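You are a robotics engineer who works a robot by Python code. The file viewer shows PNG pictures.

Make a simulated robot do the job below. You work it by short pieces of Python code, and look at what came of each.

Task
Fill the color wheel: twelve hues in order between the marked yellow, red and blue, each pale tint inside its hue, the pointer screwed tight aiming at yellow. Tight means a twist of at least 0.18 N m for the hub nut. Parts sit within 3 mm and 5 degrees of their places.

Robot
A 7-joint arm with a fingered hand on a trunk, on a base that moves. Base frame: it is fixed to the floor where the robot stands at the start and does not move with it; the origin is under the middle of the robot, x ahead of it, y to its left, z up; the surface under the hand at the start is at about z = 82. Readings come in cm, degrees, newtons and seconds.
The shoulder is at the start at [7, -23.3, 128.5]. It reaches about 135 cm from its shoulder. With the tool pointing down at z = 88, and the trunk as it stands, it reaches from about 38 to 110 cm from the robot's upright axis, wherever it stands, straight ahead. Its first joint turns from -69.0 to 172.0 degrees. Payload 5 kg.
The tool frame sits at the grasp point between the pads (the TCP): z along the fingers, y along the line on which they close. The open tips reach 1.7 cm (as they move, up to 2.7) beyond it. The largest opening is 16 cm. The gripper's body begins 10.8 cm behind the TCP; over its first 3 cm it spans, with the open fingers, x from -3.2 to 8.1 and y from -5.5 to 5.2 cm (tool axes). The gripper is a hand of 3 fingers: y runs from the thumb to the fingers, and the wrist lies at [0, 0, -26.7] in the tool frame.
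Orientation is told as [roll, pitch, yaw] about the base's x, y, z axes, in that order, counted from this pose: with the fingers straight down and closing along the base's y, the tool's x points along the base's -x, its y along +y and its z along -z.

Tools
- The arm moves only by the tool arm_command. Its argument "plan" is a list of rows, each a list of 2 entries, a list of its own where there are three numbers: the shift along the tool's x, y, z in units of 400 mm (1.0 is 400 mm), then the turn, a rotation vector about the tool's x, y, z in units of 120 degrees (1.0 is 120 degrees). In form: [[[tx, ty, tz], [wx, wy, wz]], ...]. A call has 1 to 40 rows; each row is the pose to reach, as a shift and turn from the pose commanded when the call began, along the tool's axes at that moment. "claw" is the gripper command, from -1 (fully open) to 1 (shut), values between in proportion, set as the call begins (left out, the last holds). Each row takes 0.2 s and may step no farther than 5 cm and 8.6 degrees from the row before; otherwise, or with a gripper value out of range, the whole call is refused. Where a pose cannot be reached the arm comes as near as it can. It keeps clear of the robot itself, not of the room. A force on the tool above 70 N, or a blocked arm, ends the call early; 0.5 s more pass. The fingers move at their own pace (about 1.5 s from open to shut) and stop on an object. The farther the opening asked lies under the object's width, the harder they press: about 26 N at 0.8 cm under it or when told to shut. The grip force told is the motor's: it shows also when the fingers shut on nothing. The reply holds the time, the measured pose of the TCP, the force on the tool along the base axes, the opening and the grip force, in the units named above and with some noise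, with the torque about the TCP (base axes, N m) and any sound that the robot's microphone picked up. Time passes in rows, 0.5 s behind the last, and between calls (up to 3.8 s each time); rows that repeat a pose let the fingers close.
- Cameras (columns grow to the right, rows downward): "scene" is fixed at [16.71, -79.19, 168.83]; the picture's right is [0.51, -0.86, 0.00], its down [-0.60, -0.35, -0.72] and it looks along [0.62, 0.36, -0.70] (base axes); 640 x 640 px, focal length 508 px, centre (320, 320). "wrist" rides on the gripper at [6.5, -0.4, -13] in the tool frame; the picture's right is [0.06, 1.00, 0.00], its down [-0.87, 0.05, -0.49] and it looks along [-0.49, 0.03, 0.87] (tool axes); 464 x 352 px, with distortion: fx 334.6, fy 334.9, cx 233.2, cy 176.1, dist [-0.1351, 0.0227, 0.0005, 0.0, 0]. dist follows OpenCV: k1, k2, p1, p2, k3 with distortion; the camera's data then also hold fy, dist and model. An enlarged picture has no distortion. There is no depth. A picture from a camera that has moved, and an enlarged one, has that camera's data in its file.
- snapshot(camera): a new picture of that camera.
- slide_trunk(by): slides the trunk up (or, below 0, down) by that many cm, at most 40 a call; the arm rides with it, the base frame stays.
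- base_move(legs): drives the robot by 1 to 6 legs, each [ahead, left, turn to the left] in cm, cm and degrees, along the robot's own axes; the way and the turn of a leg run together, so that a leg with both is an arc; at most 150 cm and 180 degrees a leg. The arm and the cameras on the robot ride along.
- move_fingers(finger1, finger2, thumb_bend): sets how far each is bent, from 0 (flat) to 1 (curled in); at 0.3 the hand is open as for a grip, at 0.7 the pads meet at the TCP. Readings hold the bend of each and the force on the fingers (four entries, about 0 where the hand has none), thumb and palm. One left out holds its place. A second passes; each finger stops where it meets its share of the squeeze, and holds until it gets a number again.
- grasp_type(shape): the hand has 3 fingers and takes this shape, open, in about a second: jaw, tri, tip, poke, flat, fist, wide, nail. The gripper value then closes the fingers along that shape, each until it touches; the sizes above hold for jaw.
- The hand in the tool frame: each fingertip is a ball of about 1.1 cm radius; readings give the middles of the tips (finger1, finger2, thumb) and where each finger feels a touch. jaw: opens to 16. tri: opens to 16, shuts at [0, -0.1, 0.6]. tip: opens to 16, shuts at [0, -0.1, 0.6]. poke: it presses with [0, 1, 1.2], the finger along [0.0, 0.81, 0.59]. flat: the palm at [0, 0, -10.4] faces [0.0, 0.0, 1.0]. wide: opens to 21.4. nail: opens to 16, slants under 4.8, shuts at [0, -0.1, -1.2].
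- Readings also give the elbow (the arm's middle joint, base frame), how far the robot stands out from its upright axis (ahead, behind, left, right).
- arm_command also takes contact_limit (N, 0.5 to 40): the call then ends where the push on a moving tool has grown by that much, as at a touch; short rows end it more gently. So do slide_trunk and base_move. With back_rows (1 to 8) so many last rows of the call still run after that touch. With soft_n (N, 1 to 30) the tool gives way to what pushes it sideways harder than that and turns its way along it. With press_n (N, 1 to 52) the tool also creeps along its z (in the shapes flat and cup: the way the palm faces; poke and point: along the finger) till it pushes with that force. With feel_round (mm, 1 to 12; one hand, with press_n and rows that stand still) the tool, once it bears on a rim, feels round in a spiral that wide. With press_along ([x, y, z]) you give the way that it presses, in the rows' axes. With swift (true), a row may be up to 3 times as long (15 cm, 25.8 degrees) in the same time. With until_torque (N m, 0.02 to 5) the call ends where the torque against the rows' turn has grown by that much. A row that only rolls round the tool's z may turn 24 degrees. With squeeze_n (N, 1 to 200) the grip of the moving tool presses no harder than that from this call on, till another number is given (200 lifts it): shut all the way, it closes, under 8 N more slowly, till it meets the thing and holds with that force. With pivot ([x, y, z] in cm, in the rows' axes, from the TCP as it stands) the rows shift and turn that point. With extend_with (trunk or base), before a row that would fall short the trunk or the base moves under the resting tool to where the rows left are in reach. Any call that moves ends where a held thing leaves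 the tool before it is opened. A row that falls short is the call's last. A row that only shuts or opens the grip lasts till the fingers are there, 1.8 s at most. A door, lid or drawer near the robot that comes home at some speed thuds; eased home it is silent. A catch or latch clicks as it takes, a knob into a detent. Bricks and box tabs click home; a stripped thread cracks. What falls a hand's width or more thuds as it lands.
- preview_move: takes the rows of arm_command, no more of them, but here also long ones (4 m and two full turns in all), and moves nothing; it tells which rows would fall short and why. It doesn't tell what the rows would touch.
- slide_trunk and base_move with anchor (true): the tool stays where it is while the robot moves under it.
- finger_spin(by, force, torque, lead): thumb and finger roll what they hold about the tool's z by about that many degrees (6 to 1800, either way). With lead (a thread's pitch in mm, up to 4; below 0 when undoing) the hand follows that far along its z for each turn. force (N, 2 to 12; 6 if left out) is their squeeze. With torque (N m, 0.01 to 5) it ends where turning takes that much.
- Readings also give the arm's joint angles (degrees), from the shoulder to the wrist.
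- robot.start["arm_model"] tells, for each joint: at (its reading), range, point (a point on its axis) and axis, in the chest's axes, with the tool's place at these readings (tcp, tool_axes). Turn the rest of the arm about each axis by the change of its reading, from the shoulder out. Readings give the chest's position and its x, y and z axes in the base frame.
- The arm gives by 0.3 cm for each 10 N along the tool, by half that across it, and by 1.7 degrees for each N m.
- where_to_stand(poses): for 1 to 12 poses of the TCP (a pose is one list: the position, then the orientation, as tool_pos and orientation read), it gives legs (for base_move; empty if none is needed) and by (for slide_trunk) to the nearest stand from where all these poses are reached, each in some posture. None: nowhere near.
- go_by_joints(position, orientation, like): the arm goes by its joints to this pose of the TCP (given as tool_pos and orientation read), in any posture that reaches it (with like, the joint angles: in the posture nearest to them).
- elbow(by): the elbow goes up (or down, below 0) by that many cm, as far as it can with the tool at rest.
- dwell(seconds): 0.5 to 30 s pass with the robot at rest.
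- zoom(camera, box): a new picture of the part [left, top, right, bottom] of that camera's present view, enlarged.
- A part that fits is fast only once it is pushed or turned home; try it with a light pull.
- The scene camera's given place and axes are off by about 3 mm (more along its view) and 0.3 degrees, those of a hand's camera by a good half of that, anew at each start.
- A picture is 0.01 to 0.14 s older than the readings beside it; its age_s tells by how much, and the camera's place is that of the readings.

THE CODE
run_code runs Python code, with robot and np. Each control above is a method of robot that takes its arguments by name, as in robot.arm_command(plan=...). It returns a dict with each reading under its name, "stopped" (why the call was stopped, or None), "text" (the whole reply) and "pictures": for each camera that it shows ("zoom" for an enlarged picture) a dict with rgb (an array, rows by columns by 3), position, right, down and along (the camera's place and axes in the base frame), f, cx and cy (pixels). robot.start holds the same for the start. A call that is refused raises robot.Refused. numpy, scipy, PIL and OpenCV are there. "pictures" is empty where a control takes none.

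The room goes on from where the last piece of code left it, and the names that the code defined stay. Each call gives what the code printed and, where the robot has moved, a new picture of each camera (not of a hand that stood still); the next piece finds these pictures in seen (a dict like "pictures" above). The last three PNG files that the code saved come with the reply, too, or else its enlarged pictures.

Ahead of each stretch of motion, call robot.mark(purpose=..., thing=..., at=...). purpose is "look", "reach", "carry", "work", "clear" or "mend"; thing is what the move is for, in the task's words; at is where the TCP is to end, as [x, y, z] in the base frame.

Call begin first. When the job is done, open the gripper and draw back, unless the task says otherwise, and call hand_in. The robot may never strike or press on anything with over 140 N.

Request:
begin()

```text
The code runs in /workdir/runs/start0.
time: 0.0
tool_pos: [68.34, 14.19, 106.91]
orientation: [-0.1, 0.2, -0.1]
contact_force: [0.2, -0.3, 0.1]
moment: [-0.02, 0.01, 0.01]
finger_gap: 15.98
grasp_force: 0.0
shape: jaw
bend: [0.3, 0.3, 0.3]
finger forces: [0.0, 0.0, 0.1, 0.0, 0.0, 0.0]
fingertips: [[1.47, 9.02, 0.71], [-1.53, 8.99, 0.72], [0.02, -9.19, 0.58]]
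joint angles: [111.9, 8.0, -100.3, 99.6, -79.4, 20.0, 91.5]
elbow: [59.39, -27.68, 148.65]
trunk travel left (down, up): [-67.5, 26.5]
robot x, y, heading: [0.18, 0.05, -0.3]
stands out: [73.3, 28.0, 28.0, 34.8]
chest position: [0.66, -0.18, 128.43]
chest axes: [[1.0, 0.0, -0.0049], [0.0, 1.0, 0.0016], [0.0049, -0.0016, 1.0]]
at 0 s; pictures: scene, wrist
```

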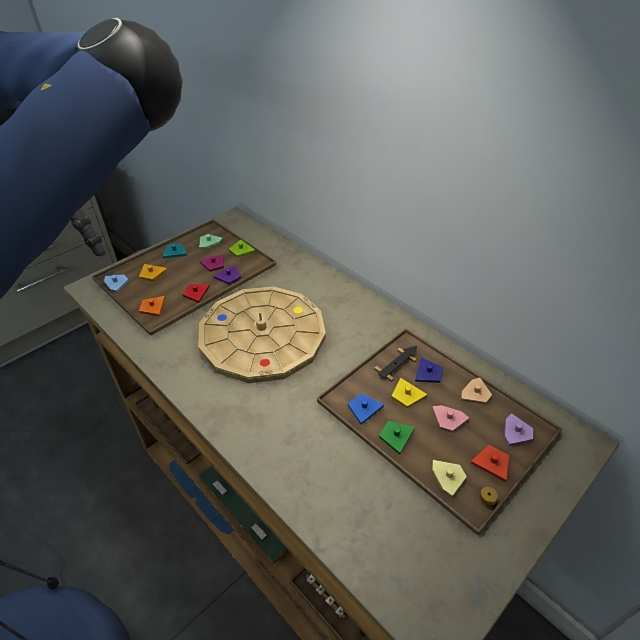

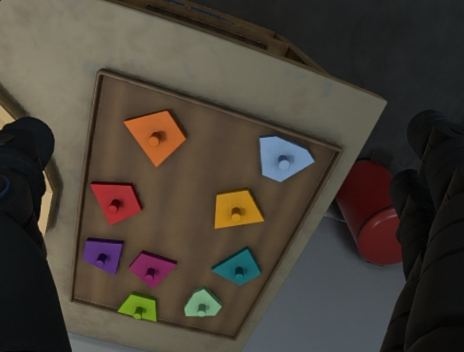

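```python
import numpy as np, cv2
from PIL import Image
print(robot.start.keys())
for k,v in robot.start['pictures'].items():
    print(k,{a:b for a,b in v.items() if a!='rgb'})
print(robot.start['arm_model'])
Z={}
for n,b in dict(wheel=[190,265,335,410],left=[85,185,285,385],right=[310,300,570,560]).items():
    r=robot.zoom(camera='scene',box=b)
    Z[n]=r['pictures']['zoom']
    print(n,{a:b for a,b in Z[n].items() if a!='rgb'},Z[n]['rgb'].shape)
    Image.fromarray(Z[n]['rgb']).save(n+'.png')
```

```text
dict_keys(['stopped', 'text', 'time', 'tool_pos', 'orientation', 'contact_force', 'moment', 'finger_gap', 'grasp_force', 'shape', 'bend', 'finger forces', 'fingertips', 'joint angles', 'elbow', 'trunk travel left (down, up)', 'robot x, y, heading', 'stands out', 'chest position', 'chest axes', 'pictures', 'arm_model'])
scene {'position': array([ 16.71, -79.19, 168.83]), 'right': array([ 0.5063, -0.8624,  0.    ]), 'down': array([-0.5999, -0.3522, -0.7184]), 'along': array([ 0.6195,  0.3637, -0.6957]), 'f': 508.4, 'cx': 320.0, 'cy': 320.0, 'age_s': 0.039}
wrist {'position': array([ 61.96,  13.77, 119.89]), 'right': array([-6.270e-02,  9.981e-01, -2.000e-04]), 'down': array([0.8688, 0.0546, 0.4922]), 'along': array([ 0.4912,  0.0307, -0.8705]), 'f': 334.6, 'cx': 233.2, 'cy': 176.1, 'fy': 334.9, 'dist': array([-0.1351,  0.0227,  0.0005,  0.    ,  0.    ]), 'model': 'radial', 'age_s': 0.024}
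{'at': [111.9, 8.02, -100.27, 99.59, -79.38, 19.97, 91.48], 'range': [[-66.0, 170.0], [-23.0, 147.0], [-147.0, 147.0], [2.0, 144.0], [-84.0, 84.0], [-115.0, 115.0], [-172.0, 172.0]], 'point': [[6.38, -14.33, 0.11], [6.38, -23.12, 0.12], [21.83, -25.46, 6.42], [58.61, -27.26, 20.69], [63.79, 14.57, 14.56], [67.08, 14.63, 5.74], [67.13, 14.61, 0.24]], 'axis': [[0.0, -1.0, 0.0016], [0.3774, -0.0014, -0.926], [0.917, -0.139, 0.3739], [-0.3483, 0.1779, 0.9203], [0.9366, 0.0252, 0.3496], [-0.0259, 0.9997, -0.0027], [0.0087, -0.0025, -1.0]], 'slides': [False, False, False, False, False, False, False], 'tcp': [67.31, 14.56, -20.93], 'tool_axes': [[-1.0, 0.0, -0.0087], [0.0, 1.0, -0.0025], [0.0087, -0.0025, -1.0]]}
wheel {'position': array([ 16.71, -79.19, 168.83]), 'right': array([ 0.5063, -0.8624,  0.    ]), 'down': array([-0.5999, -0.3522, -0.7184]), 'along': array([ 0.6195,  0.3637, -0.6957]), 'f': 2244.1, 'cx': 573.8, 'cy': 242.8, 'age_s': 0.039} (640, 640, 3)
left {'position': array([ 16.71, -79.19, 168.83]), 'right': array([ 0.5063, -0.8624,  0.    ]), 'down': array([-0.5999, -0.3522, -0.7184]), 'along': array([ 0.6195,  0.3637, -0.6957]), 'f': 1627.0, 'cx': 752.0, 'cy': 432.0, 'age_s': 0.039} (640, 640, 3)
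right {'position': array([ 16.71, -79.19, 168.83]), 'right': array([ 0.5063, -0.8624,  0.    ]), 'down': array([-0.5999, -0.3522, -0.7184]), 'along': array([ 0.6195,  0.3637, -0.6957]), 'f': 1251.5, 'cx': 24.6, 'cy': 49.2, 'age_s': 0.039} (640, 640, 3)
at 0 s; pictures: wheel.png, left.png, right.png
```

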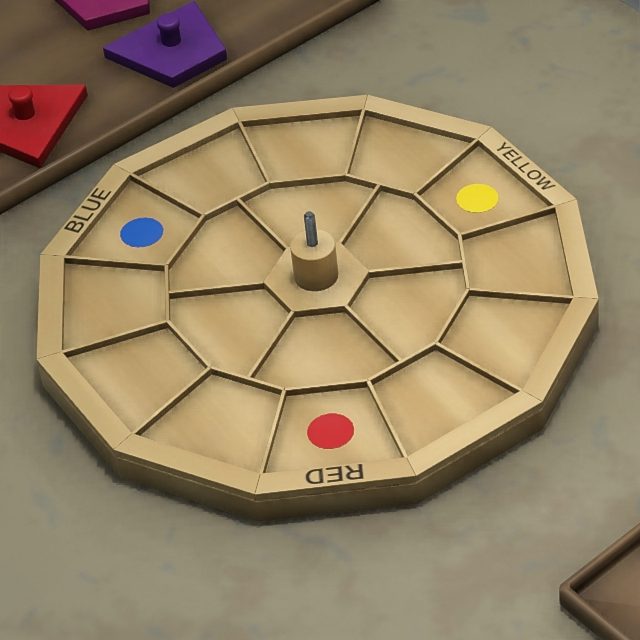

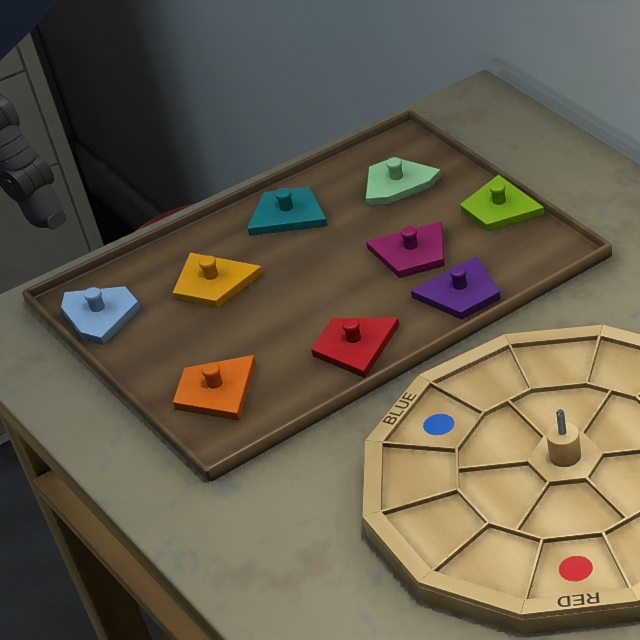

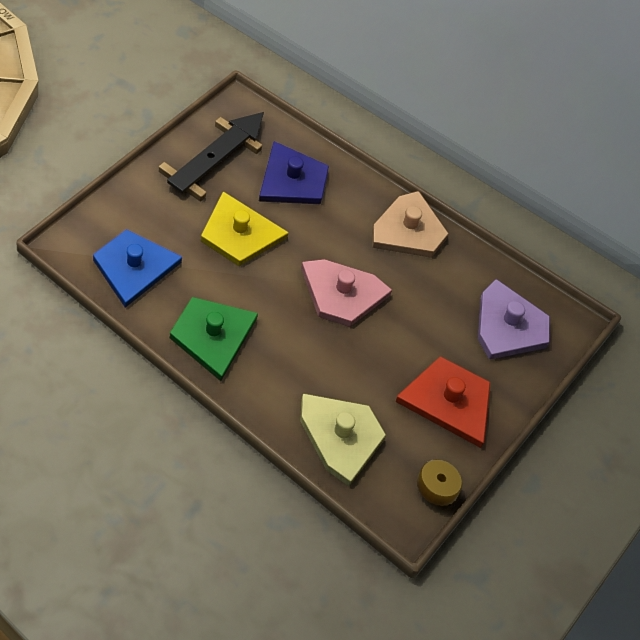

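```python
def cam_of(p): return {a:b for a,b in p.items() if a!='rgb'}
def ray(c,u,v):
    u=np.asarray(u,float);v=np.asarray(v,float)
    fy=c.get('fy',c['f'])
    x=(u-c['cx'])/c['f'];y=(v-c['cy'])/fy
    if c.get('dist') is not None:
        K=np.array([[c['f'],0,c['cx']],[0,fy,c['cy']],[0,0,1.]])
        pts=np.stack([u.ravel(),v.ravel()],1).reshape(-1,1,2)
        und=cv2.undistortPointsIter(pts,K,np.array(c['dist']),None,None,(cv2.TERM_CRITERIA_COUNT|cv2.TERM_CRITERIA_EPS,50,1e-9)).reshape(-1,2) if hasattr(cv2,'undistortPointsIter') else cv2.undistortPoints(pts,K,np.array(c['dist'])).reshape(-1,2)
        x=und[:,0].reshape(u.shape);y=und[:,1].reshape(u.shape)
    return x[...,None]*c['right']+y[...,None]*c['down']+c['along']
def bp(c,u,v,z):
    d=ray(c,u,v); t=(z-c['position'][2])/d[...,2]
    return c['position']+d*t[...,None]
def proj(c,P):
    P=np.asarray(P,float)-c['position']
    x=P@c['right']/(P@c['along']);y=P@c['down']/(P@c['along'])
    if c.get('dist') is not None:
        k1,k2,p1,p2,k3=c['dist'];r2=x*x+y*y;s=1+k1*r2+k2*r2*r2+k3*r2**3
        x,y=x*s+2*p1*x*y+p2*(r2+2*x*x),y*s+p1*(r2+2*y*y)+2*p2*x*y
    return np.stack([x*c['f']+c['cx'],y*c.get('fy',c['f'])+c['cy']],-1)
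for n,b in dict(ptr=[360,325,450,415],nut=[445,440,535,530],hub=[220,285,300,365]).items():
    r=robot.zoom(camera='scene',box=b)
    Z[n]=r['pictures']['zoom']
    Image.fromarray(Z[n]['rgb']).save(n+'.png')
sc=robot.start['pictures']['scene']
for n,p in dict(hub=(261,327),y=(298,310),r=(265,362),b=(222,317),nut=(489,497),ptr=(396,363),t1=(65,288),t2=(238,207),t3=(618,442),lb=(116,282),lav=(518,430)).items():
    print(n,bp(sc,*p,83).round(1))
```

```text
hub [ 83.9 -23.4  83. ]
y [ 93.5 -27.8  83. ]
r [ 75.3 -30.5  83. ]
b [ 81.9 -13.2  83. ]
nut [ 69.2 -83.3  83. ]
ptr [ 89.8 -55.9  83. ]
t1 [69.9 28.8 83. ]
t2 [124.2  13.9  83. ]
t3 [  93.1 -101.6   83. ]
lb [78.4 19.2 83. ]
lav [ 86.  -84.1  83. ]
at 0 s; pictures: ptr.png, nut.png, hub.png
```

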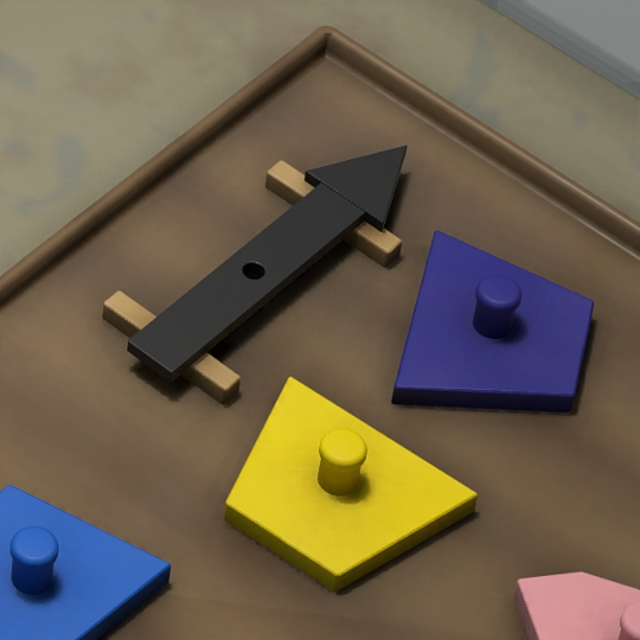

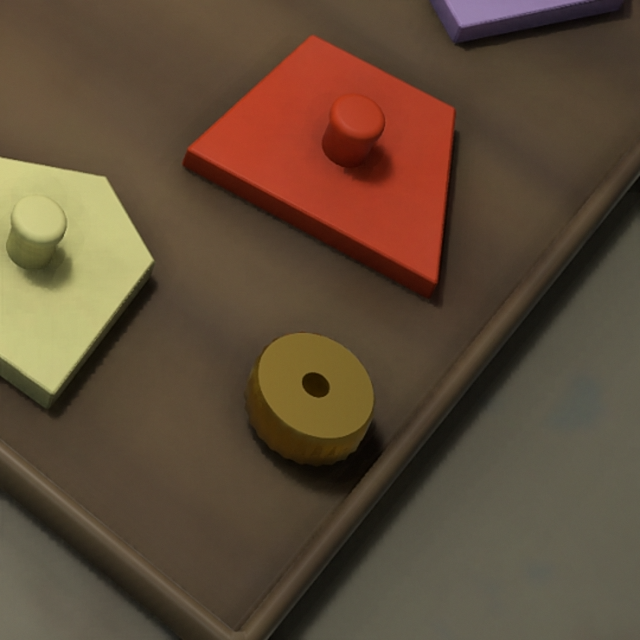

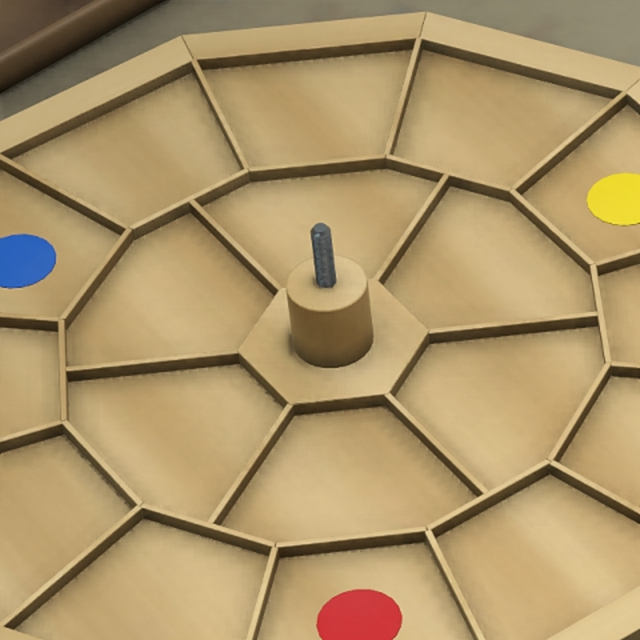

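```python
def topdown(p,cx,cy,z,half,N=800):
    # image: up = +x, left = +y
    g=(np.arange(N)+.5)/N*2*half-half
    X=cx-g[:,None]+0*g[None,:];Y=cy-g[None,:]+0*g[:,None]
    uv=proj(p,np.stack([X,Y,np.full_like(X,z)],-1)).astype(np.float32)
    return cv2.remap(p['rgb'],uv[...,0]-.5,uv[...,1]-.5,cv2.INTER_CUBIC)
def tri(obs):
    A=np.zeros((3,3));b=np.zeros(3)
    for c,(u,v) in obs:
        d=ray(c,u,v);d=d/np.linalg.norm(d);M=np.eye(3)-np.outer(d,d);A+=M;b+=M@c['position']
    P=np.linalg.solve(A,b)
    return P,[np.round(proj(c,P)-np.array(uv),1) for c,uv in obs]
r=robot.zoom(camera='wrist',box=[70,60,360,350]);W0=r['pictures']['zoom'];print(cam_of(W0),W0['rgb'].shape)
Image.fromarray(W0['rgb']).save('w0.png')
cor=np.array([(235,107),(367,95),(490,126),(575,198),(599,298),(541,400),(416,477),(256,493),(113,450),(37,358),(40,255),(117,164)],float)
P=bp(Z['wheel'],cor[:,0],cor[:,1],84)
c=P.mean(0);print(c,np.linalg.norm(P-c,axis=1).round(2),np.degrees(np.arctan2(*(P-c)[:,[1,0]].T)).round(1))
Image.fromarray(topdown(Z['wheel'],c[0],c[1],84,16)).save('td.png')
```

```text
{'position': array([ 61.96,  13.77, 119.89]), 'right': array([-6.270e-02,  9.981e-01, -2.000e-04]), 'down': array([0.8688, 0.0546, 0.4922]), 'along': array([ 0.4912,  0.0307, -0.8705]), 'f': 383.7, 'cx': 255.5, 'cy': 140.0, 'age_s': 0.024} (354, 464, 3)
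[ 83.07761205 -24.267486    84.        ] [15.06 15.04 15.13 15.13 15.19 15.02 15.2  15.07 15.23 15.17 15.17 14.96] [  53.4   23.9   -5.9  -35.7  -65.8  -95.9 -126.2 -156.1  173.8  143.7
  114.3   83.7]
at 0 s; pictures: w0.png, td.png
```

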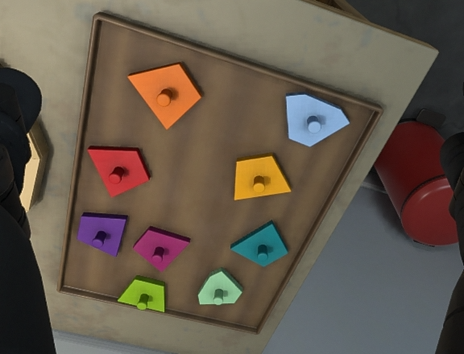

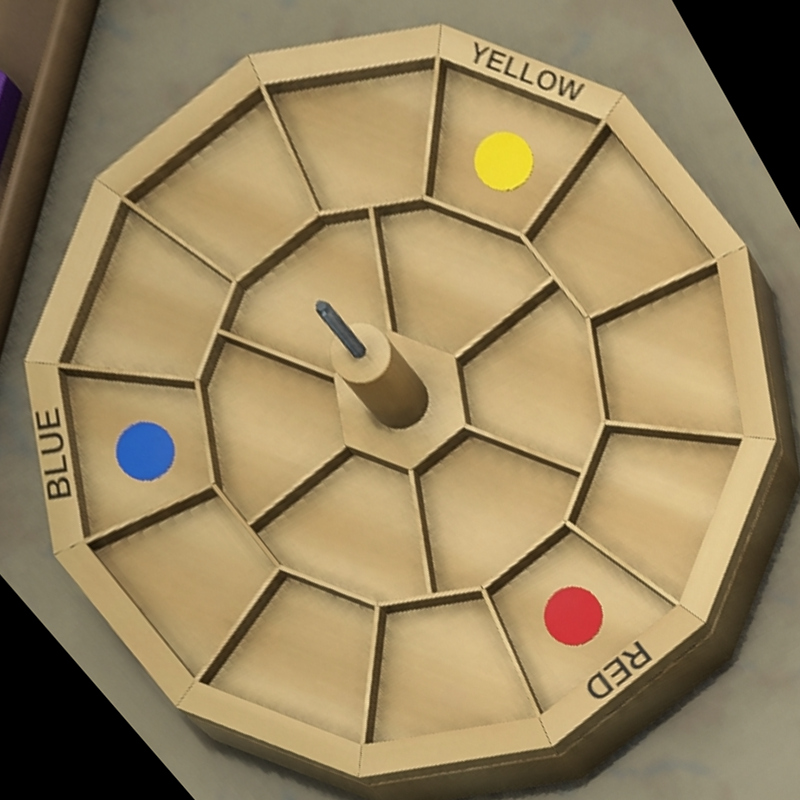

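```python
px=dict(orange=(152,304),red=(196,291),yorange=(152,271),teal=(175,250),rviolet=(213,262),violet=(228,274),ygreen=(240,247),pblue=(116,282),pgreen=(209,241),
 bviolet=(429,370),yellow=(408,392),blue=(365,407),green=(397,435),rorange=(492,461),porange=(477,391),pred=(450,417),pviolet=(518,429),pyellow=(450,475))
wpx=dict(orange=(156,137),red=(117,201),yorange=(238,208),teal=(238,266),rviolet=(153,267),violet=(103,255),ygreen=(139,306),pblue=(285,158),pgreen=(203,303))
SZ={};WZ={}
for n,(u,v) in px.items():
    SZ[n]=robot.zoom(camera='scene',box=[u-40,v-40,u+40,v+40])['pictures']['zoom']
for n,(u,v) in wpx.items():
    WZ[n]=robot.zoom(camera='wrist',box=[u-46,v-35,u+46,v+35])['pictures']['zoom']
def sheet(ims,cols,sz):
    ims=[cv2.resize(i,sz,interpolation=cv2.INTER_AREA) for i in ims]
    while len(ims)%cols: ims.append(np.zeros_like(ims[0]))
    return np.vstack([np.hstack(ims[i:i+cols]) for i in range(0,len(ims),cols)])
tds=[]
for n,(u,v) in px.items():
    P=bp(sc,u,v,83.2)
    t=topdown(SZ[n],P[0],P[1],83.2,5,300);cv2.putText(t,n,(5,15),0,.5,(255,255,255));tds.append(t)
    print(n,P.round(2))
Image.fromarray(sheet(tds,5,(300,300))).save('a.png')
Image.fromarray(sheet([WZ[n]['rgb'] for n in wpx],3,(464,352))).save('b.png')
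Image.fromarray(SZ['pred']['rgb']).save('c.png')
```

```text
orange [76.64  4.74 83.2 ]
red [86.06 -1.48 83.2 ]
yorange [86.42 14.12 83.2 ]
teal [96.73 15.25 83.2 ]
rviolet [97.82  2.48 83.2 ]
violet [95.75 -4.3  83.2 ]
ygreen [107.17   0.29  83.2 ]
pblue [78.22 18.99 83.2 ]
pgreen [104.99   9.76  83.2 ]
bviolet [ 91.47 -63.08  83.2 ]
yellow [ 83.52 -61.52  83.2 ]
blue [ 75.46 -55.44  83.2 ]
green [ 72.63 -63.88  83.2 ]
rorange [ 76.46 -81.65  83.2 ]
porange [ 91.16 -74.01  83.2 ]
pred [ 81.95 -71.38  83.2 ]
pviolet [ 86.05 -83.99  83.2 ]
pyellow [ 69.7  -75.84  83.2 ]
at 0 s; pictures: a.png, b.png, c.png
```

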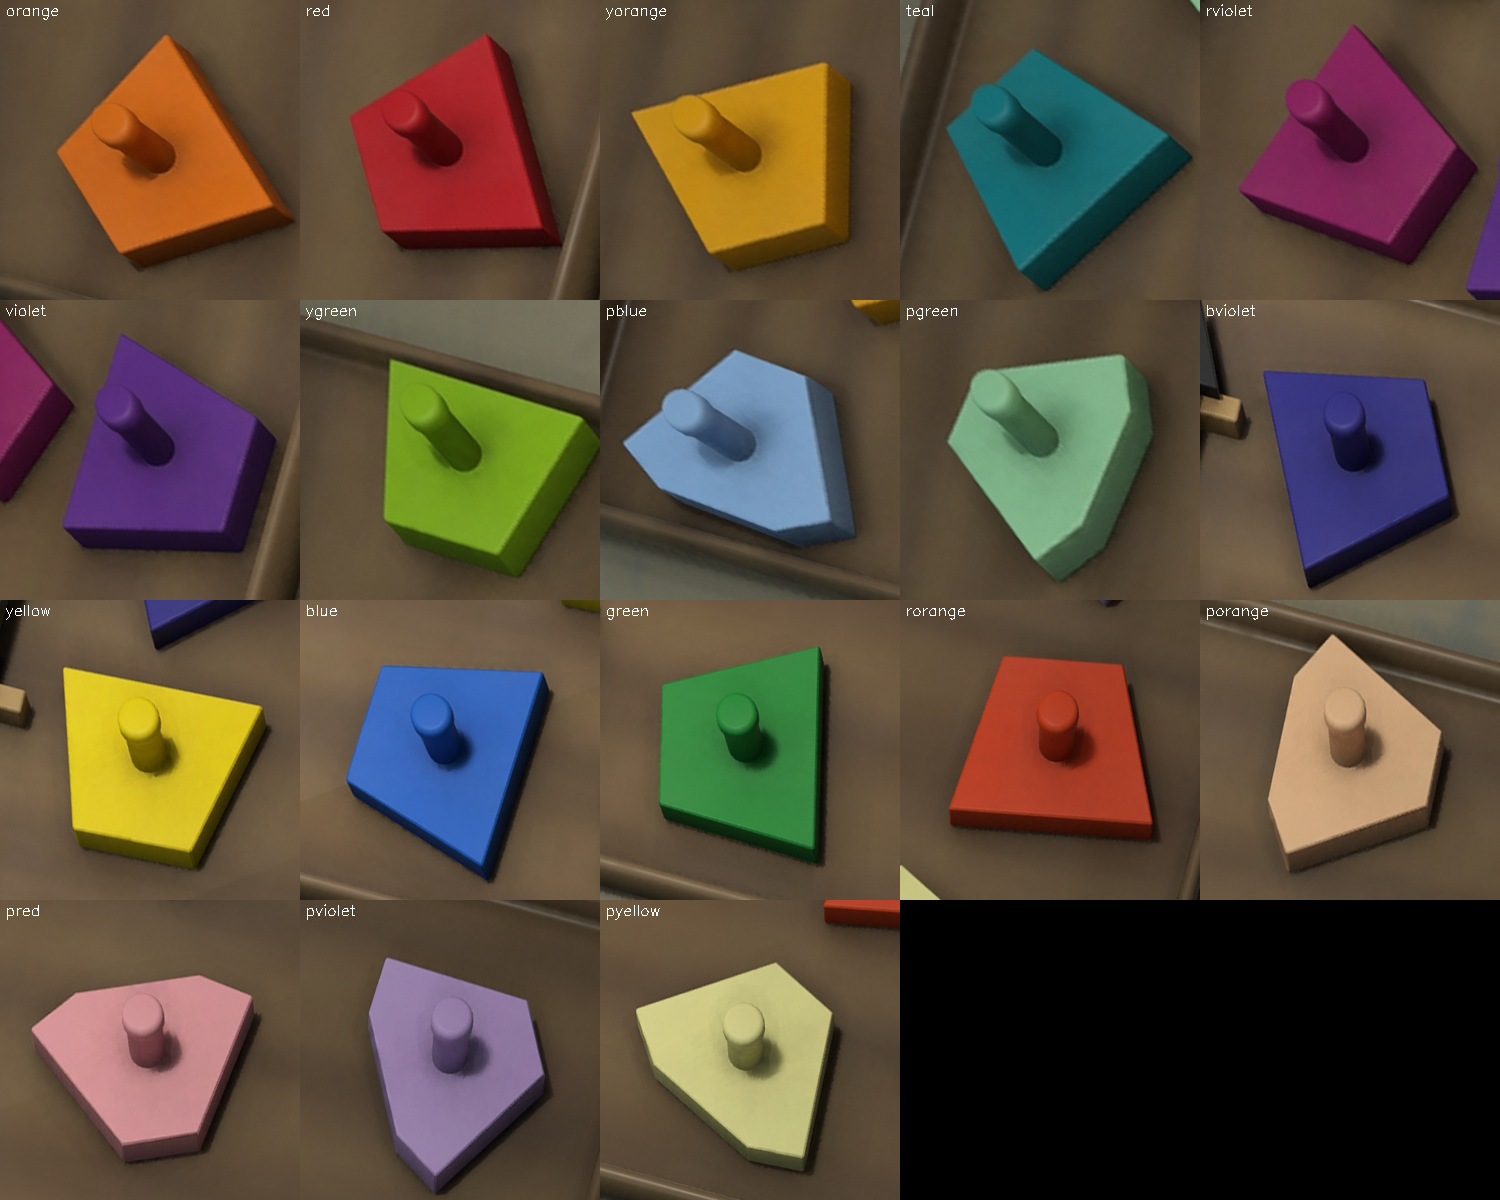

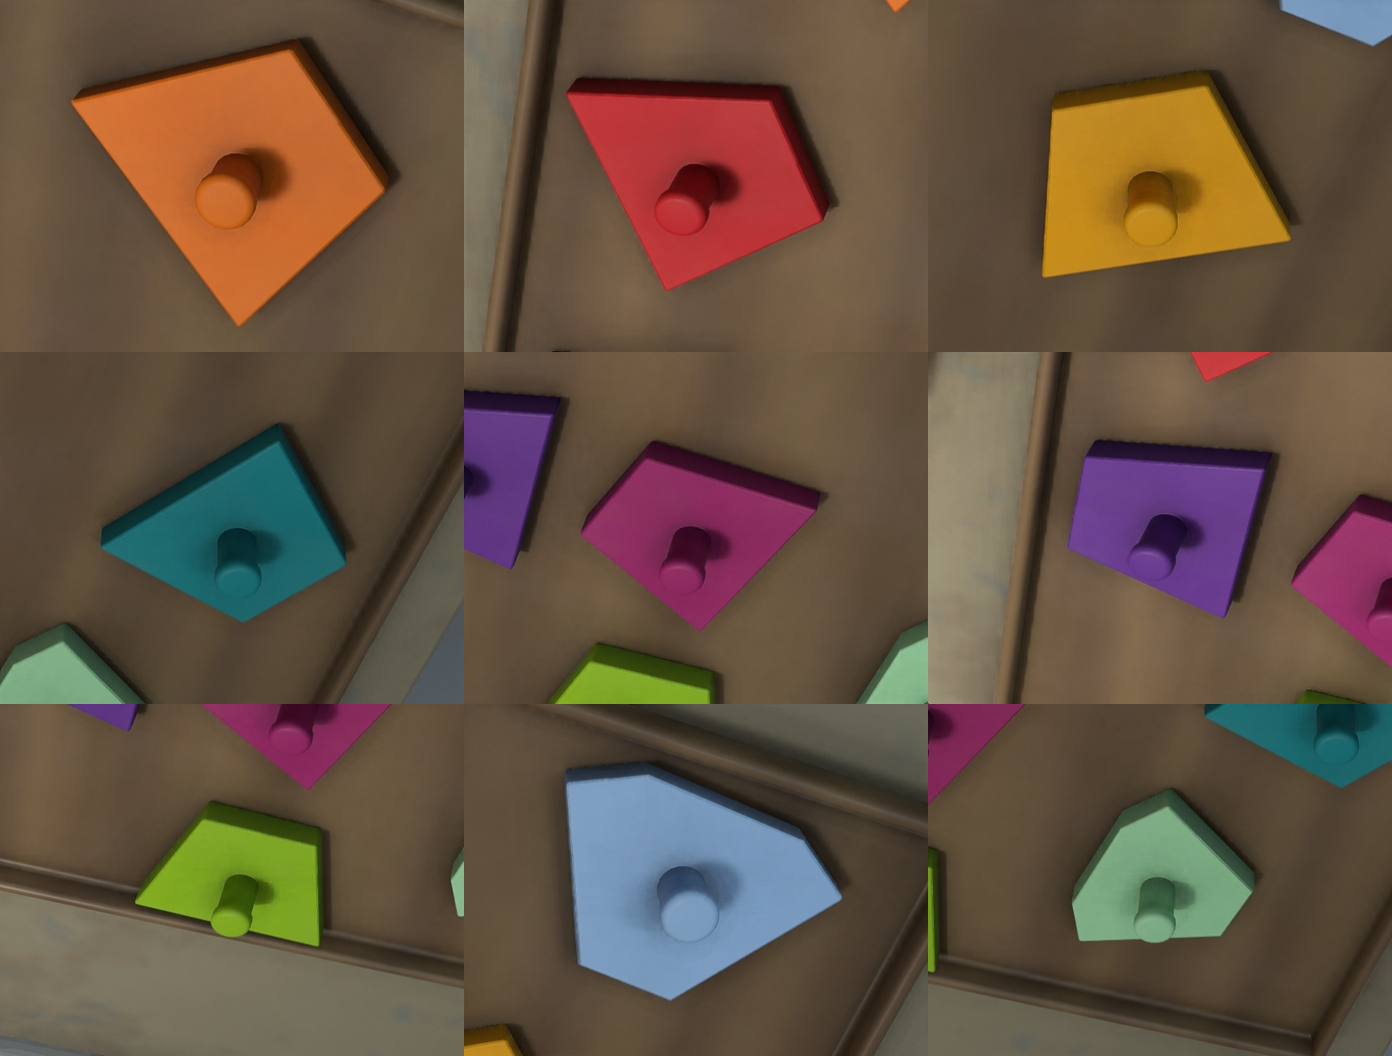

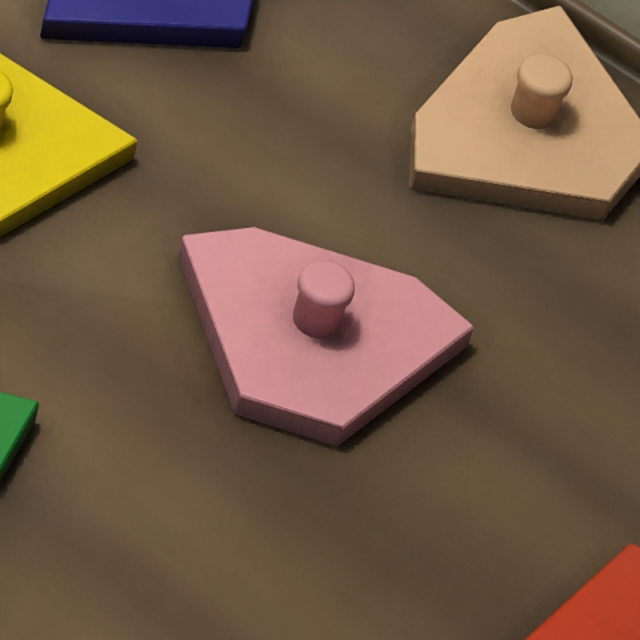

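```python
from scipy.optimize import least_squares
from scipy.ndimage import map_coordinates, gaussian_filter
from scipy.spatial.transform import Rotation as Rot
yaw0=dict(orange=-58,red=-74,yorange=14.5,teal=-137.6,rviolet=55,violet=73,ygreen=-17,pblue=160,pgreen=-114,bviolet=102,yellow=-11.6,blue=-107,green=-91,rorange=176,porange=79,pred=8.5,pviolet=103,pyellow=138)
tints=['pblue','pgreen','porange','pred','pviolet','pyellow']
t15=np.tan(np.radians(15));t30=np.tan(np.radians(30))
def poly_h(a,b,wo): # ccw
    wi=wo-(a+b)*t15
    return np.array([[a,-wo],[a,wo],[-b,wi],[-b,-wi]])
def poly_t(a,b,wo,wi):
    # side line: y=wi+(x+b)t30 ; chamfer: from (a,wo) along (-sin30,cos30)
    s=(wi+(a+b)*t30-wo)/(np.cos(np.pi/6)+.5*t30)
    p=[a-.5*s,wo+s*np.cos(np.pi/6)]
    return np.array([[a,-wo],[a,wo],p,[-b,wi],[-b,-wi],[p[0],-p[1]]])
SH=dict(h=poly_h(2.4,2.8,3.37),t=poly_t(2.3,3.0,2.07,1.25))
def Rz(d):
    c,s=np.cos(np.radians(d)),np.sin(np.radians(d));return np.array([[c,-s,0],[s,c,0],[0,0,1.]])
def smooth(p,s=1.0):
    k='_s%g'%s
    if k not in p: p[k]=np.stack([gaussian_filter(np.sqrt(p['rgb'][...,i].astype(float)*255),s) for i in range(3)],-1)
    return p[k]
def find_edges(p,A,B,rng,n=14,m=0.1,thr=2.0,s=1.0):
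    # returns measured pixel points near the projected segment A-B
    t=np.linspace(m,1-m,n)[:,None];P=A+(B-A)*t
    uv=proj(p,P);d=proj(p,P+(B-A)*.01)-uv;d/=np.linalg.norm(d,axis=1)[:,None];nr=np.stack([-d[:,1],d[:,0]],1)
    o=np.arange(-rng-1,rng+1.01,.25);im=smooth(p,s)
    prof=0
    for sh in (-1.5,0,1.5):
        S=uv[:,None]+o[None,:,None]*nr[:,None]+sh*d[:,None]
        prof=prof+np.stack([map_coordinates(im[...,i],[S[...,1]-.5,S[...,0]-.5],order=1,mode='nearest') for i in range(3)],-1)/3
    g=np.linalg.norm(prof[:,4:]-prof[:,:-4],axis=-1);oo=o[2:-2]
    out=[];H,Wd=im.shape[:2]
    for i in range(n):
        if not(3<uv[i,0]<Wd-3 and 3<uv[i,1]<H-3): continue
        k=np.argmax(g[i]*np.exp(-.5*(oo/(rng*.9))**2))
        while 0<k<len(oo)-1 and max(g[i,k-1],g[i,k+1])>g[i,k]: k+=1 if g[i,k+1]>g[i,k-1] else -1
        if k<2 or k>len(oo)-3 or g[i,k]<thr: continue
        w=np.clip(g[i,k-2:k+3]-g[i,k-2:k+3].min(),1e-6,None);ok=(w*oo[k-2:k+3]).sum()/w.sum()
        out.append((t[i,0],*(uv[i]+ok*nr[i]),*nr[i]))
    return np.array(out).reshape(-1,5)
def piece_edges(poly,T,th):
    # T: (R,t) of the top face frame; list of (A,B,kind,normal)
    R,t=T;n=len(poly);E=[]
    top=np.c_[poly,np.zeros(n)]@R.T+t;bot=top-th*R[:,2]
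    for i in range(n):
        j=(i+1)%n;e=top[j]-top[i];nr=np.cross(e,R[:,2]);nr/=np.linalg.norm(nr)
        E.append((top[i],top[j],'top',nr));E.append((bot[i],bot[j],'bot',nr))
    return E
def fit_model(pics,edgefun,x0,rngs=(10,6,3,2.5),prior=None,use=None,n=14,verbose=False):
    x=np.array(x0,float)
    for rng in rngs:
        obs=[]
        E=edgefun(x)
        for ci,p in enumerate(pics):
            for ei,(A,B,kind,nr) in enumerate(E):
                if kind=='bot':
                    v=p['position']-A
                    if nr@v/np.linalg.norm(v)<0.15: continue
                M=find_edges(p,A,B,rng,n=n)
                if use is not None and len(M): M=M[use(p,M[:,1:3],x)]
                if len(M): obs.append((p,ei,M,0.3 if kind=='bot' else 1.))
        def res(x):
            E=edgefun(x);r=[]
            for p,ei,M,w in obs:
                A,B=E[ei][:2];uv=proj(p,A+(B-A)*M[:,:1])
                r.append(w*((uv-M[:,1:3])*M[:,3:5]).sum(1))
            if prior is not None: r.append(prior(x))
            return np.concatenate(r)
        s=least_squares(res,x,loss='cauchy',f_scale=max(.5,rng/5),x_scale=1.0);x=s.x
    r=res(x)
    return x,np.median(np.abs(r)),len(r)
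def draw(p,E,col=(255,255,255),im=None):
    im=p['rgb'].copy() if im is None else im
    for A,B,kind,nr in E:
        if kind=='bot' and nr@(p['position']-A)<0: continue
        uv=proj(p,A+(B-A)*np.linspace(0,1,6)[:,None])-.5
        cv2.polylines(im,[np.round(uv*16).astype(np.int32)],False,col,1,cv2.LINE_AA,4)
    return im
PS={};ims=[]
for n,(u,v) in px.items():
    P=bp(sc,u,v,83.2);k='t' if n in tints else 'h'
    f=lambda x:piece_edges(SH[k],(Rz(x[2]),np.array([x[0],x[1],83.2])),0.7)
    x,e,m=fit_model([SZ[n]],f,[P[0],P[1],yaw0[n]],rngs=(20,12,6,3))
    PS[n]=x;print(n,x.round(2),round(e,2),m)
    ims.append(draw(SZ[n],f(x))[140:500,140:500])
Image.fromarray(sheet(ims,5,(300,300))).save('a.png')
```

```text
orange [ 76.36   4.43 -58.11] 0.23 84
red [ 86.02  -1.35 -74.27] 0.33 84
yorange [86.18 14.23 14.33] 0.33 84
teal [  96.72   15.37 -137.75] 0.16 68
rviolet [97.89  2.34 55.34] 0.31 81
violet [95.72 -4.63 73.19] 0.46 83
ygreen [106.92  -0.24 -16.96] 0.28 83
pblue [ 78.4   19.3  159.19] 0.35 110
pgreen [ 105.28    9.99 -113.21] 0.2 126
bviolet [ 91.29 -63.25 101.63] 0.66 70
yellow [ 83.23 -61.49 -11.23] 0.36 84
blue [  75.5   -55.23 -107.46] 0.41 84
green [ 72.73 -63.68 -91.28] 0.37 70
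rorange [ 76.65 -81.84 175.41] 0.96 68
porange [ 91.09 -73.95  78.  ] 0.24 100
pred [ 81.88 -71.3    8.25] 0.18 125
pviolet [ 85.79 -83.99 102.58] 0.25 125
pyellow [ 69.56 -75.7  138.38] 0.21 112
at 0 s; pictures: a.png
```

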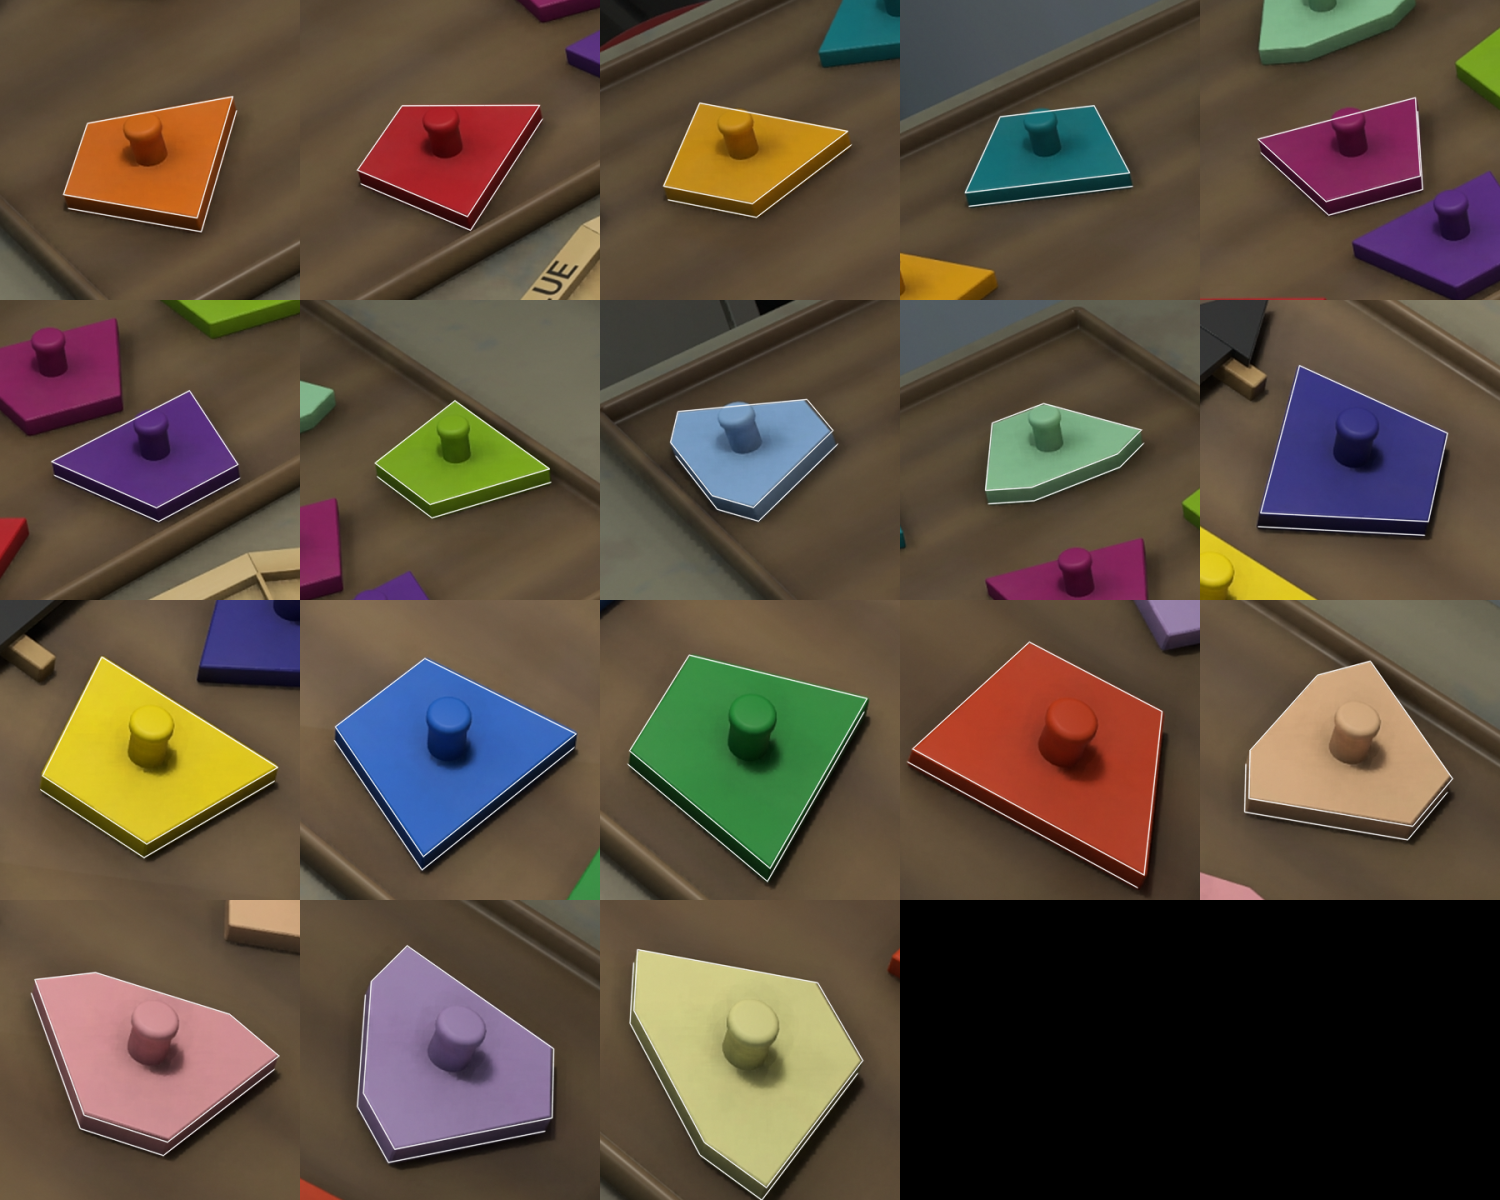

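```python
PW={}
for n,(u,v) in wpx.items():
    k='t' if n in tints else 'h'
    wc=robot.start['pictures']['wrist']
    P=bp(wc,u,v,83.2)
    f=lambda x:piece_edges(SH[k],(Rz(x[2]),np.array([x[0],x[1],83.2])),0.7)
    x,e,m=fit_model([WZ[n]],f,[P[0],P[1],yaw0[n]],rngs=(20,12,6,3))
    f2=lambda x:piece_edges(SH[k],(Rz(x[2]),np.array([x[0],x[1],x[3]])),0.7)
    x2,e2,m=fit_model([WZ[n]],f2,[*x,83.2],rngs=(6,3,3))
    x3,e3,m=fit_model([SZ[n]],f2,[*PS[n],83.2],rngs=(6,3,3))
    PW[n]=x;print(n,x.round(2),round(e,2),'d',(x-PS[n]).round(2),'free',x2.round(2),round(e2,2),'scene free',x3.round(2),round(e3,2))
    ob=[(WZ[n],proj(WZ[n],[x[0],x[1],83.2])),(SZ[n],proj(SZ[n],[*PS[n][:2],83.2]))]
    print('   tri',*tri(ob))
```

```text
orange [ 77.78   5.73 -58.2 ] 0.29 d [ 1.42  1.3  -0.1 ] free [ 77.35   5.86 -58.03  84.18] 0.18 scene free [ 76.14   4.12 -58.04  83.53] 0.23
   tri [77.73093899  5.63195561 82.07728305] [array([  4.8, -19.8]), array([ 10.7, -11.8])]
red [ 87.6   -0.32 -74.33] 0.53 d [ 1.58  1.03 -0.06] free [ 86.94   0.11 -74.31  84.26] 0.26 scene free [ 85.81  -1.6  -74.18  83.47] 0.31
   tri [87.37275269 -0.42048239 82.47678618] [array([  3.4, -21.5]), array([  8.9, -16.1])]
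yorange [87.85 15.68 14.29] 0.21 d [ 1.66  1.45 -0.04] free [87.11 15.71 14.32 84.32] 0.22 scene free [85.86 13.78 14.25 83.61] 0.18
   tri [87.86996573 15.77195881 82.08921265] [array([  3.1, -22.8]), array([  9.3, -15.5])]
teal [  98.87   16.99 -137.71] 0.13 d [2.15 1.62 0.04] free [  97.64   16.89 -137.76   84.32] 0.15 scene free [  96.49   15.09 -137.77   83.45] 0.16
   tri [98.60246006 16.97693102 82.34351704] [array([ -0.3, -26.7]), array([  6.7, -21. ])]
rviolet [99.12  4.02 54.85] 0.29 d [ 1.22  1.69 -0.49] free [98.39  4.25 55.23 83.99] 0.2 scene free [97.63  2.08 55.37 83.48] 0.27
   tri [99.63961289  3.77998192 82.02712573] [array([  1. , -15.1]), array([  4.2, -12.5])]
violet [97.55 -3.7  72.99] 0.16 d [ 1.83  0.94 -0.2 ] free [96.78 -3.24 73.2  84.07] 0.38 scene free [95.2  -5.11 73.32 83.76] 0.34
   tri [97.12645056 -3.74719095 82.66569818] [array([  2.4, -21.8]), array([  6.8, -18.7])]
ygreen [109.13   1.   -16.99] 0.79 d [ 2.21  1.23 -0.03] free [107.61   1.35 -17.1   84.44] 0.13 scene free [106.52  -0.59 -16.96  83.59] 0.13
   tri [108.60965342   0.91265998  82.63494164] [array([  0.5, -22.7]), array([  4.3, -20.9])]
pblue [ 79.83  20.9  159.72] 0.39 d [1.43 1.6  0.53] free [ 79.52  20.81 159.56  83.96] 0.24 scene free [ 79.36  20.91 159.54  81.8 ] 0.29
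   tri [80.12238129 21.28682897 81.55744747] [array([  5.3, -17.7]), array([10. , -9.9])]
pgreen [ 107.46   11.46 -113.54] 0.27 d [ 2.19  1.47 -0.33] free [ 106.93   11.48 -113.57   83.67] 0.22 scene free [ 105.73   10.45 -113.29   82.75] 0.19
   tri [107.02932431  11.36084641  82.55927889] [array([ -1. , -23.9]), array([  4.1, -20.7])]
at 0 s; pictures: none, as the robot has not moved
```

```python
poses=[[*PS[n][:2],85.5,0,0,y] for n,y in [('ygreen',0),('pgreen',0),('pblue',30),('teal',60),('pviolet',0),('porange',60),('rorange',0),('pyellow',60)]]+[[83,-24,86,0,0,0],[73,-24,86,0,0,-90],[93,-24,86,0,0,90]]
poses=[[float(a) for a in p] for p in poses]
try:
    r=robot.where_to_stand(poses=poses);print(r['text'])
except Exception as e: print(e)
am=robot.start['arm_model']
AT=np.array(am['at']);RG=np.array(am['range']);PT=np.array(am['point']);AX=np.array(am['axis']);AX=AX/np.linalg.norm(AX,axis=1)[:,None]
def fk(q):
    R=np.eye(3);t=np.zeros(3);pts=[]
    for i in range(7):
        pts.append(R@PT[i]+t)
        Ri=Rot.from_rotvec(AX[i]*np.radians(q[i]-AT[i])).as_matrix()
        t=t+R@(PT[i]-Ri@PT[i]);R=R@Ri
    return R@np.array(am['tcp'])+t,R@np.array(am['tool_axes']).T,np.array(pts)
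R0=np.diag([-1.,1,-1])
def ik(p,yaw,q0,chest=(0.66,-0.18,128.43),hd=0):
    Rt=Rz(yaw-hd)@R0;pt=Rz(-hd)@(np.array(p)-chest)
    mid=RG.mean(1);hw=(RG[:,1]-RG[:,0])/2
    def res(q):
        a,R,_=fk(q)
        return np.r_[(a-pt),Rot.from_matrix(R@Rt.T).as_rotvec()*50,0.05*((q-mid)/hw)**3]
    s=least_squares(res,np.clip(q0,RG[:,0]+1,RG[:,1]-1),bounds=(RG[:,0],RG[:,1]),max_nfev=60)
    return s.x,np.linalg.norm(s.fun[:6])
for ch in [(0.66,-.18,128.4),(18,-5,128.4),(18,-5,138)]:
  print(ch)
  for n,p in [('ygreen',PS['ygreen']),('pgreen',PS['pgreen']),('pblue',PS['pblue']),('wheel',(83,-24)),('wheelnear',(73,-24)),('blue',PS['blue']),('pviolet',PS['pviolet']),('nut',(69,-83))]:
    for z in (85,97):
        q,e=ik([p[0],p[1],z],45,AT,np.array(ch));print('  ',n,z,q.round(0),round(e,2),(fk(q)[2][3]+ch).round(0))
r=robot.zoom(camera='scene',box=[30,180,130,280]);Image.fromarray(r['pictures']['zoom']['rgb']).save('a.png')
r=robot.zoom(camera='scene',box=[0,300,340,640]);Image.fromarray(r['pictures']['zoom']['rgb']).save('b.png')
```

```text
legs: [[15.0, 0.0, 0.0], [0.0, 0.0, 15.0]]
by: 0.0
(0.66, -0.18, 128.4)
   ygreen 85 [  91.  -12. -147.   21.  -62.   52.    1.] 0.75 [ 62. -10. 126.]
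   ygreen 97 [  99.  -11. -147.   24.  -68.   57.   -2.] 0.67 [ 61. -10. 134.]
   pgreen 85 [  91.  -17. -147.   21.  -61.   52.    8.] 1.7 [ 60.  -5. 126.]
   pgreen 97 [  99.  -17. -147.   24.  -65.   57.    6.] 1.52 [ 60.  -5. 134.]
   pblue 85 [ 101.   -3. -118.   79.  -64.   16.   38.] 0.0 [ 62. -17. 138.]
   pblue 97 [ 112.   -3. -119.   82.  -63.   26.   40.] 0.0 [ 60. -17. 148.]
   wheel 85 [ 102.   34. -120.   91.  -67.    9.   11.] 0.0 [ 55. -52. 137.]
   wheel 97 [ 112.   34. -121.   93.  -70.   17.   12.] 0.0 [ 53. -52. 145.]
   wheelnear 85 [ 103.   40. -119.  107.  -67.    4.   20.] 0.0 [ 51. -57. 137.]
   wheelnear 97 [ 116.   40. -123.  109.  -69.   14.   22.] 0.0 [ 49. -57. 147.]
   blue 85 [ 103.   60. -120.   91.  -71.    7.  -14.] 0.0 [ 38. -70. 134.]
   blue 97 [ 119.   58. -129.   93.  -75.   14.  -13.] 0.0 [ 36. -70. 142.]
   pviolet 85 [  93.   44. -131.   28.  -71.   35.  -56.] 0.0 [ 49. -60. 128.]
   pviolet 97 [ 104.   44. -141.   31.  -76.   40.  -57.] 0.0 [ 49. -60. 136.]
   nut 85 [ 101.   71. -117.   70.  -76.    9.  -46.] 0.0 [ 28. -75. 131.]
   nut 97 [ 120.   70. -130.   72.  -82.   13.  -46.] 0.0 [ 27. -75. 137.]
(18, -5, 128.4)
   ygreen 85 [ 100.    6. -121.   70.  -65.   19.   21.] 0.0 [ 80. -30. 136.]
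   ygreen 97 [ 110.    5. -123.   74.  -65.   28.   24.] 0.0 [ 78. -30. 146.]
   pgreen 85 [  99.   -3. -120.   65.  -66.   21.   25.] 0.0 [ 80. -22. 136.]
   pgreen 97 [ 109.   -3. -122.   69.  -65.   30.   28.] 0.0 [ 78. -22. 145.]
   pblue 85 [ 103.   -6. -115.   98.  -62.    9.   58.] 0.0 [ 79. -19. 140.]
   pblue 97 [ 114.   -4. -112.  101.  -62.   19.   61.] 0.0 [ 76. -20. 150.]
   wheel 85 [ 104.   39. -119.  117.  -67.    1.   30.] 0.0 [ 69. -61. 138.]
   wheel 97 [ 118.   38. -122.  120.  -67.   12.   33.] 0.0 [ 66. -60. 148.]
   wheelnear 85 [ 105.   41. -121.  130.  -67.   -4.   40.] 0.0 [ 68. -63. 138.]
   wheelnear 97 [ 119.   41. -121.  133.  -67.    9.   43.] 0.0 [ 64. -63. 149.]
   blue 85 [ 104.   74. -117.  118.  -76.   -3.   -2.] 0.0 [ 43. -81. 132.]
   blue 97 [ 126.   73. -128.  120.  -82.    7.   -0.] 0.0 [ 42. -81. 138.]
   pviolet 85 [ 101.   73. -116.   76.  -76.    7.  -41.] 0.0 [ 44. -81. 131.]
   pviolet 97 [ 121.   71. -129.   78.  -83.   11.  -41.] 0.0 [ 43. -80. 137.]
   nut 85 [ 41.  91. -52.  98. -79.  -0. -38.] 0.0 [ 27. -84. 129.]
   nut 97 [ 141.   84. -147.   94.  -84.    5.  -37.] 6.79 [ 32. -84. 133.]
(18, -5, 138)
   ygreen 85 [  91.    5. -118.   65.  -65.   12.   17.] 0.0 [ 81. -30. 138.]
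   ygreen 97 [ 102.    6. -121.   71.  -65.   21.   22.] 0.0 [ 80. -30. 148.]
   pgreen 85 [  90.   -4. -117.   59.  -66.   14.   21.] 0.0 [ 80. -21. 137.]
   pgreen 97 [ 101.   -3. -120.   66.  -65.   23.   26.] 0.0 [ 80. -22. 147.]
   pblue 85 [  93.   -6. -116.   94.  -64.    2.   54.] 0.0 [ 80. -19. 140.]
   pblue 97 [ 105.   -5. -114.   99.  -62.   11.   59.] 0.0 [ 78. -19. 152.]
   wheel 85 [  92.   39. -116.  112.  -67.   -7.   26.] 0.0 [ 70. -61. 138.]
   wheel 97 [ 106.   39. -119.  118.  -67.    3.   31.] 0.0 [ 69. -61. 149.]
   wheelnear 85 [  93.   41. -119.  125.  -66.  -13.   35.] 0.0 [ 69. -62. 139.]
   wheelnear 97 [ 108.   41. -122.  131.  -66.   -2.   41.] 0.0 [ 67. -62. 150.]
   blue 85 [  86.   72. -108.  113.  -70.   -9.   -6.] 0.0 [ 45. -81. 136.]
   blue 97 [ 108.   74. -119.  118.  -77.   -1.   -2.] 0.0 [ 43. -81. 142.]
   pviolet 85 [  86.   71. -107.   73.  -69.    5.  -42.] 0.0 [ 46. -80. 136.]
   pviolet 97 [ 105.   73. -119.   77.  -77.    8.  -41.] 0.0 [ 44. -81. 142.]
   nut 85 [ 50.  88. -71.  95. -70.  -3. -39.] 0.0 [ 29. -84. 136.]
   nut 97 [ 24.  93. -34.  99. -80.   1. -38.] 0.0 [ 27. -84. 140.]
at 0 s; pictures: scene, wrist, a.png, b.png
```

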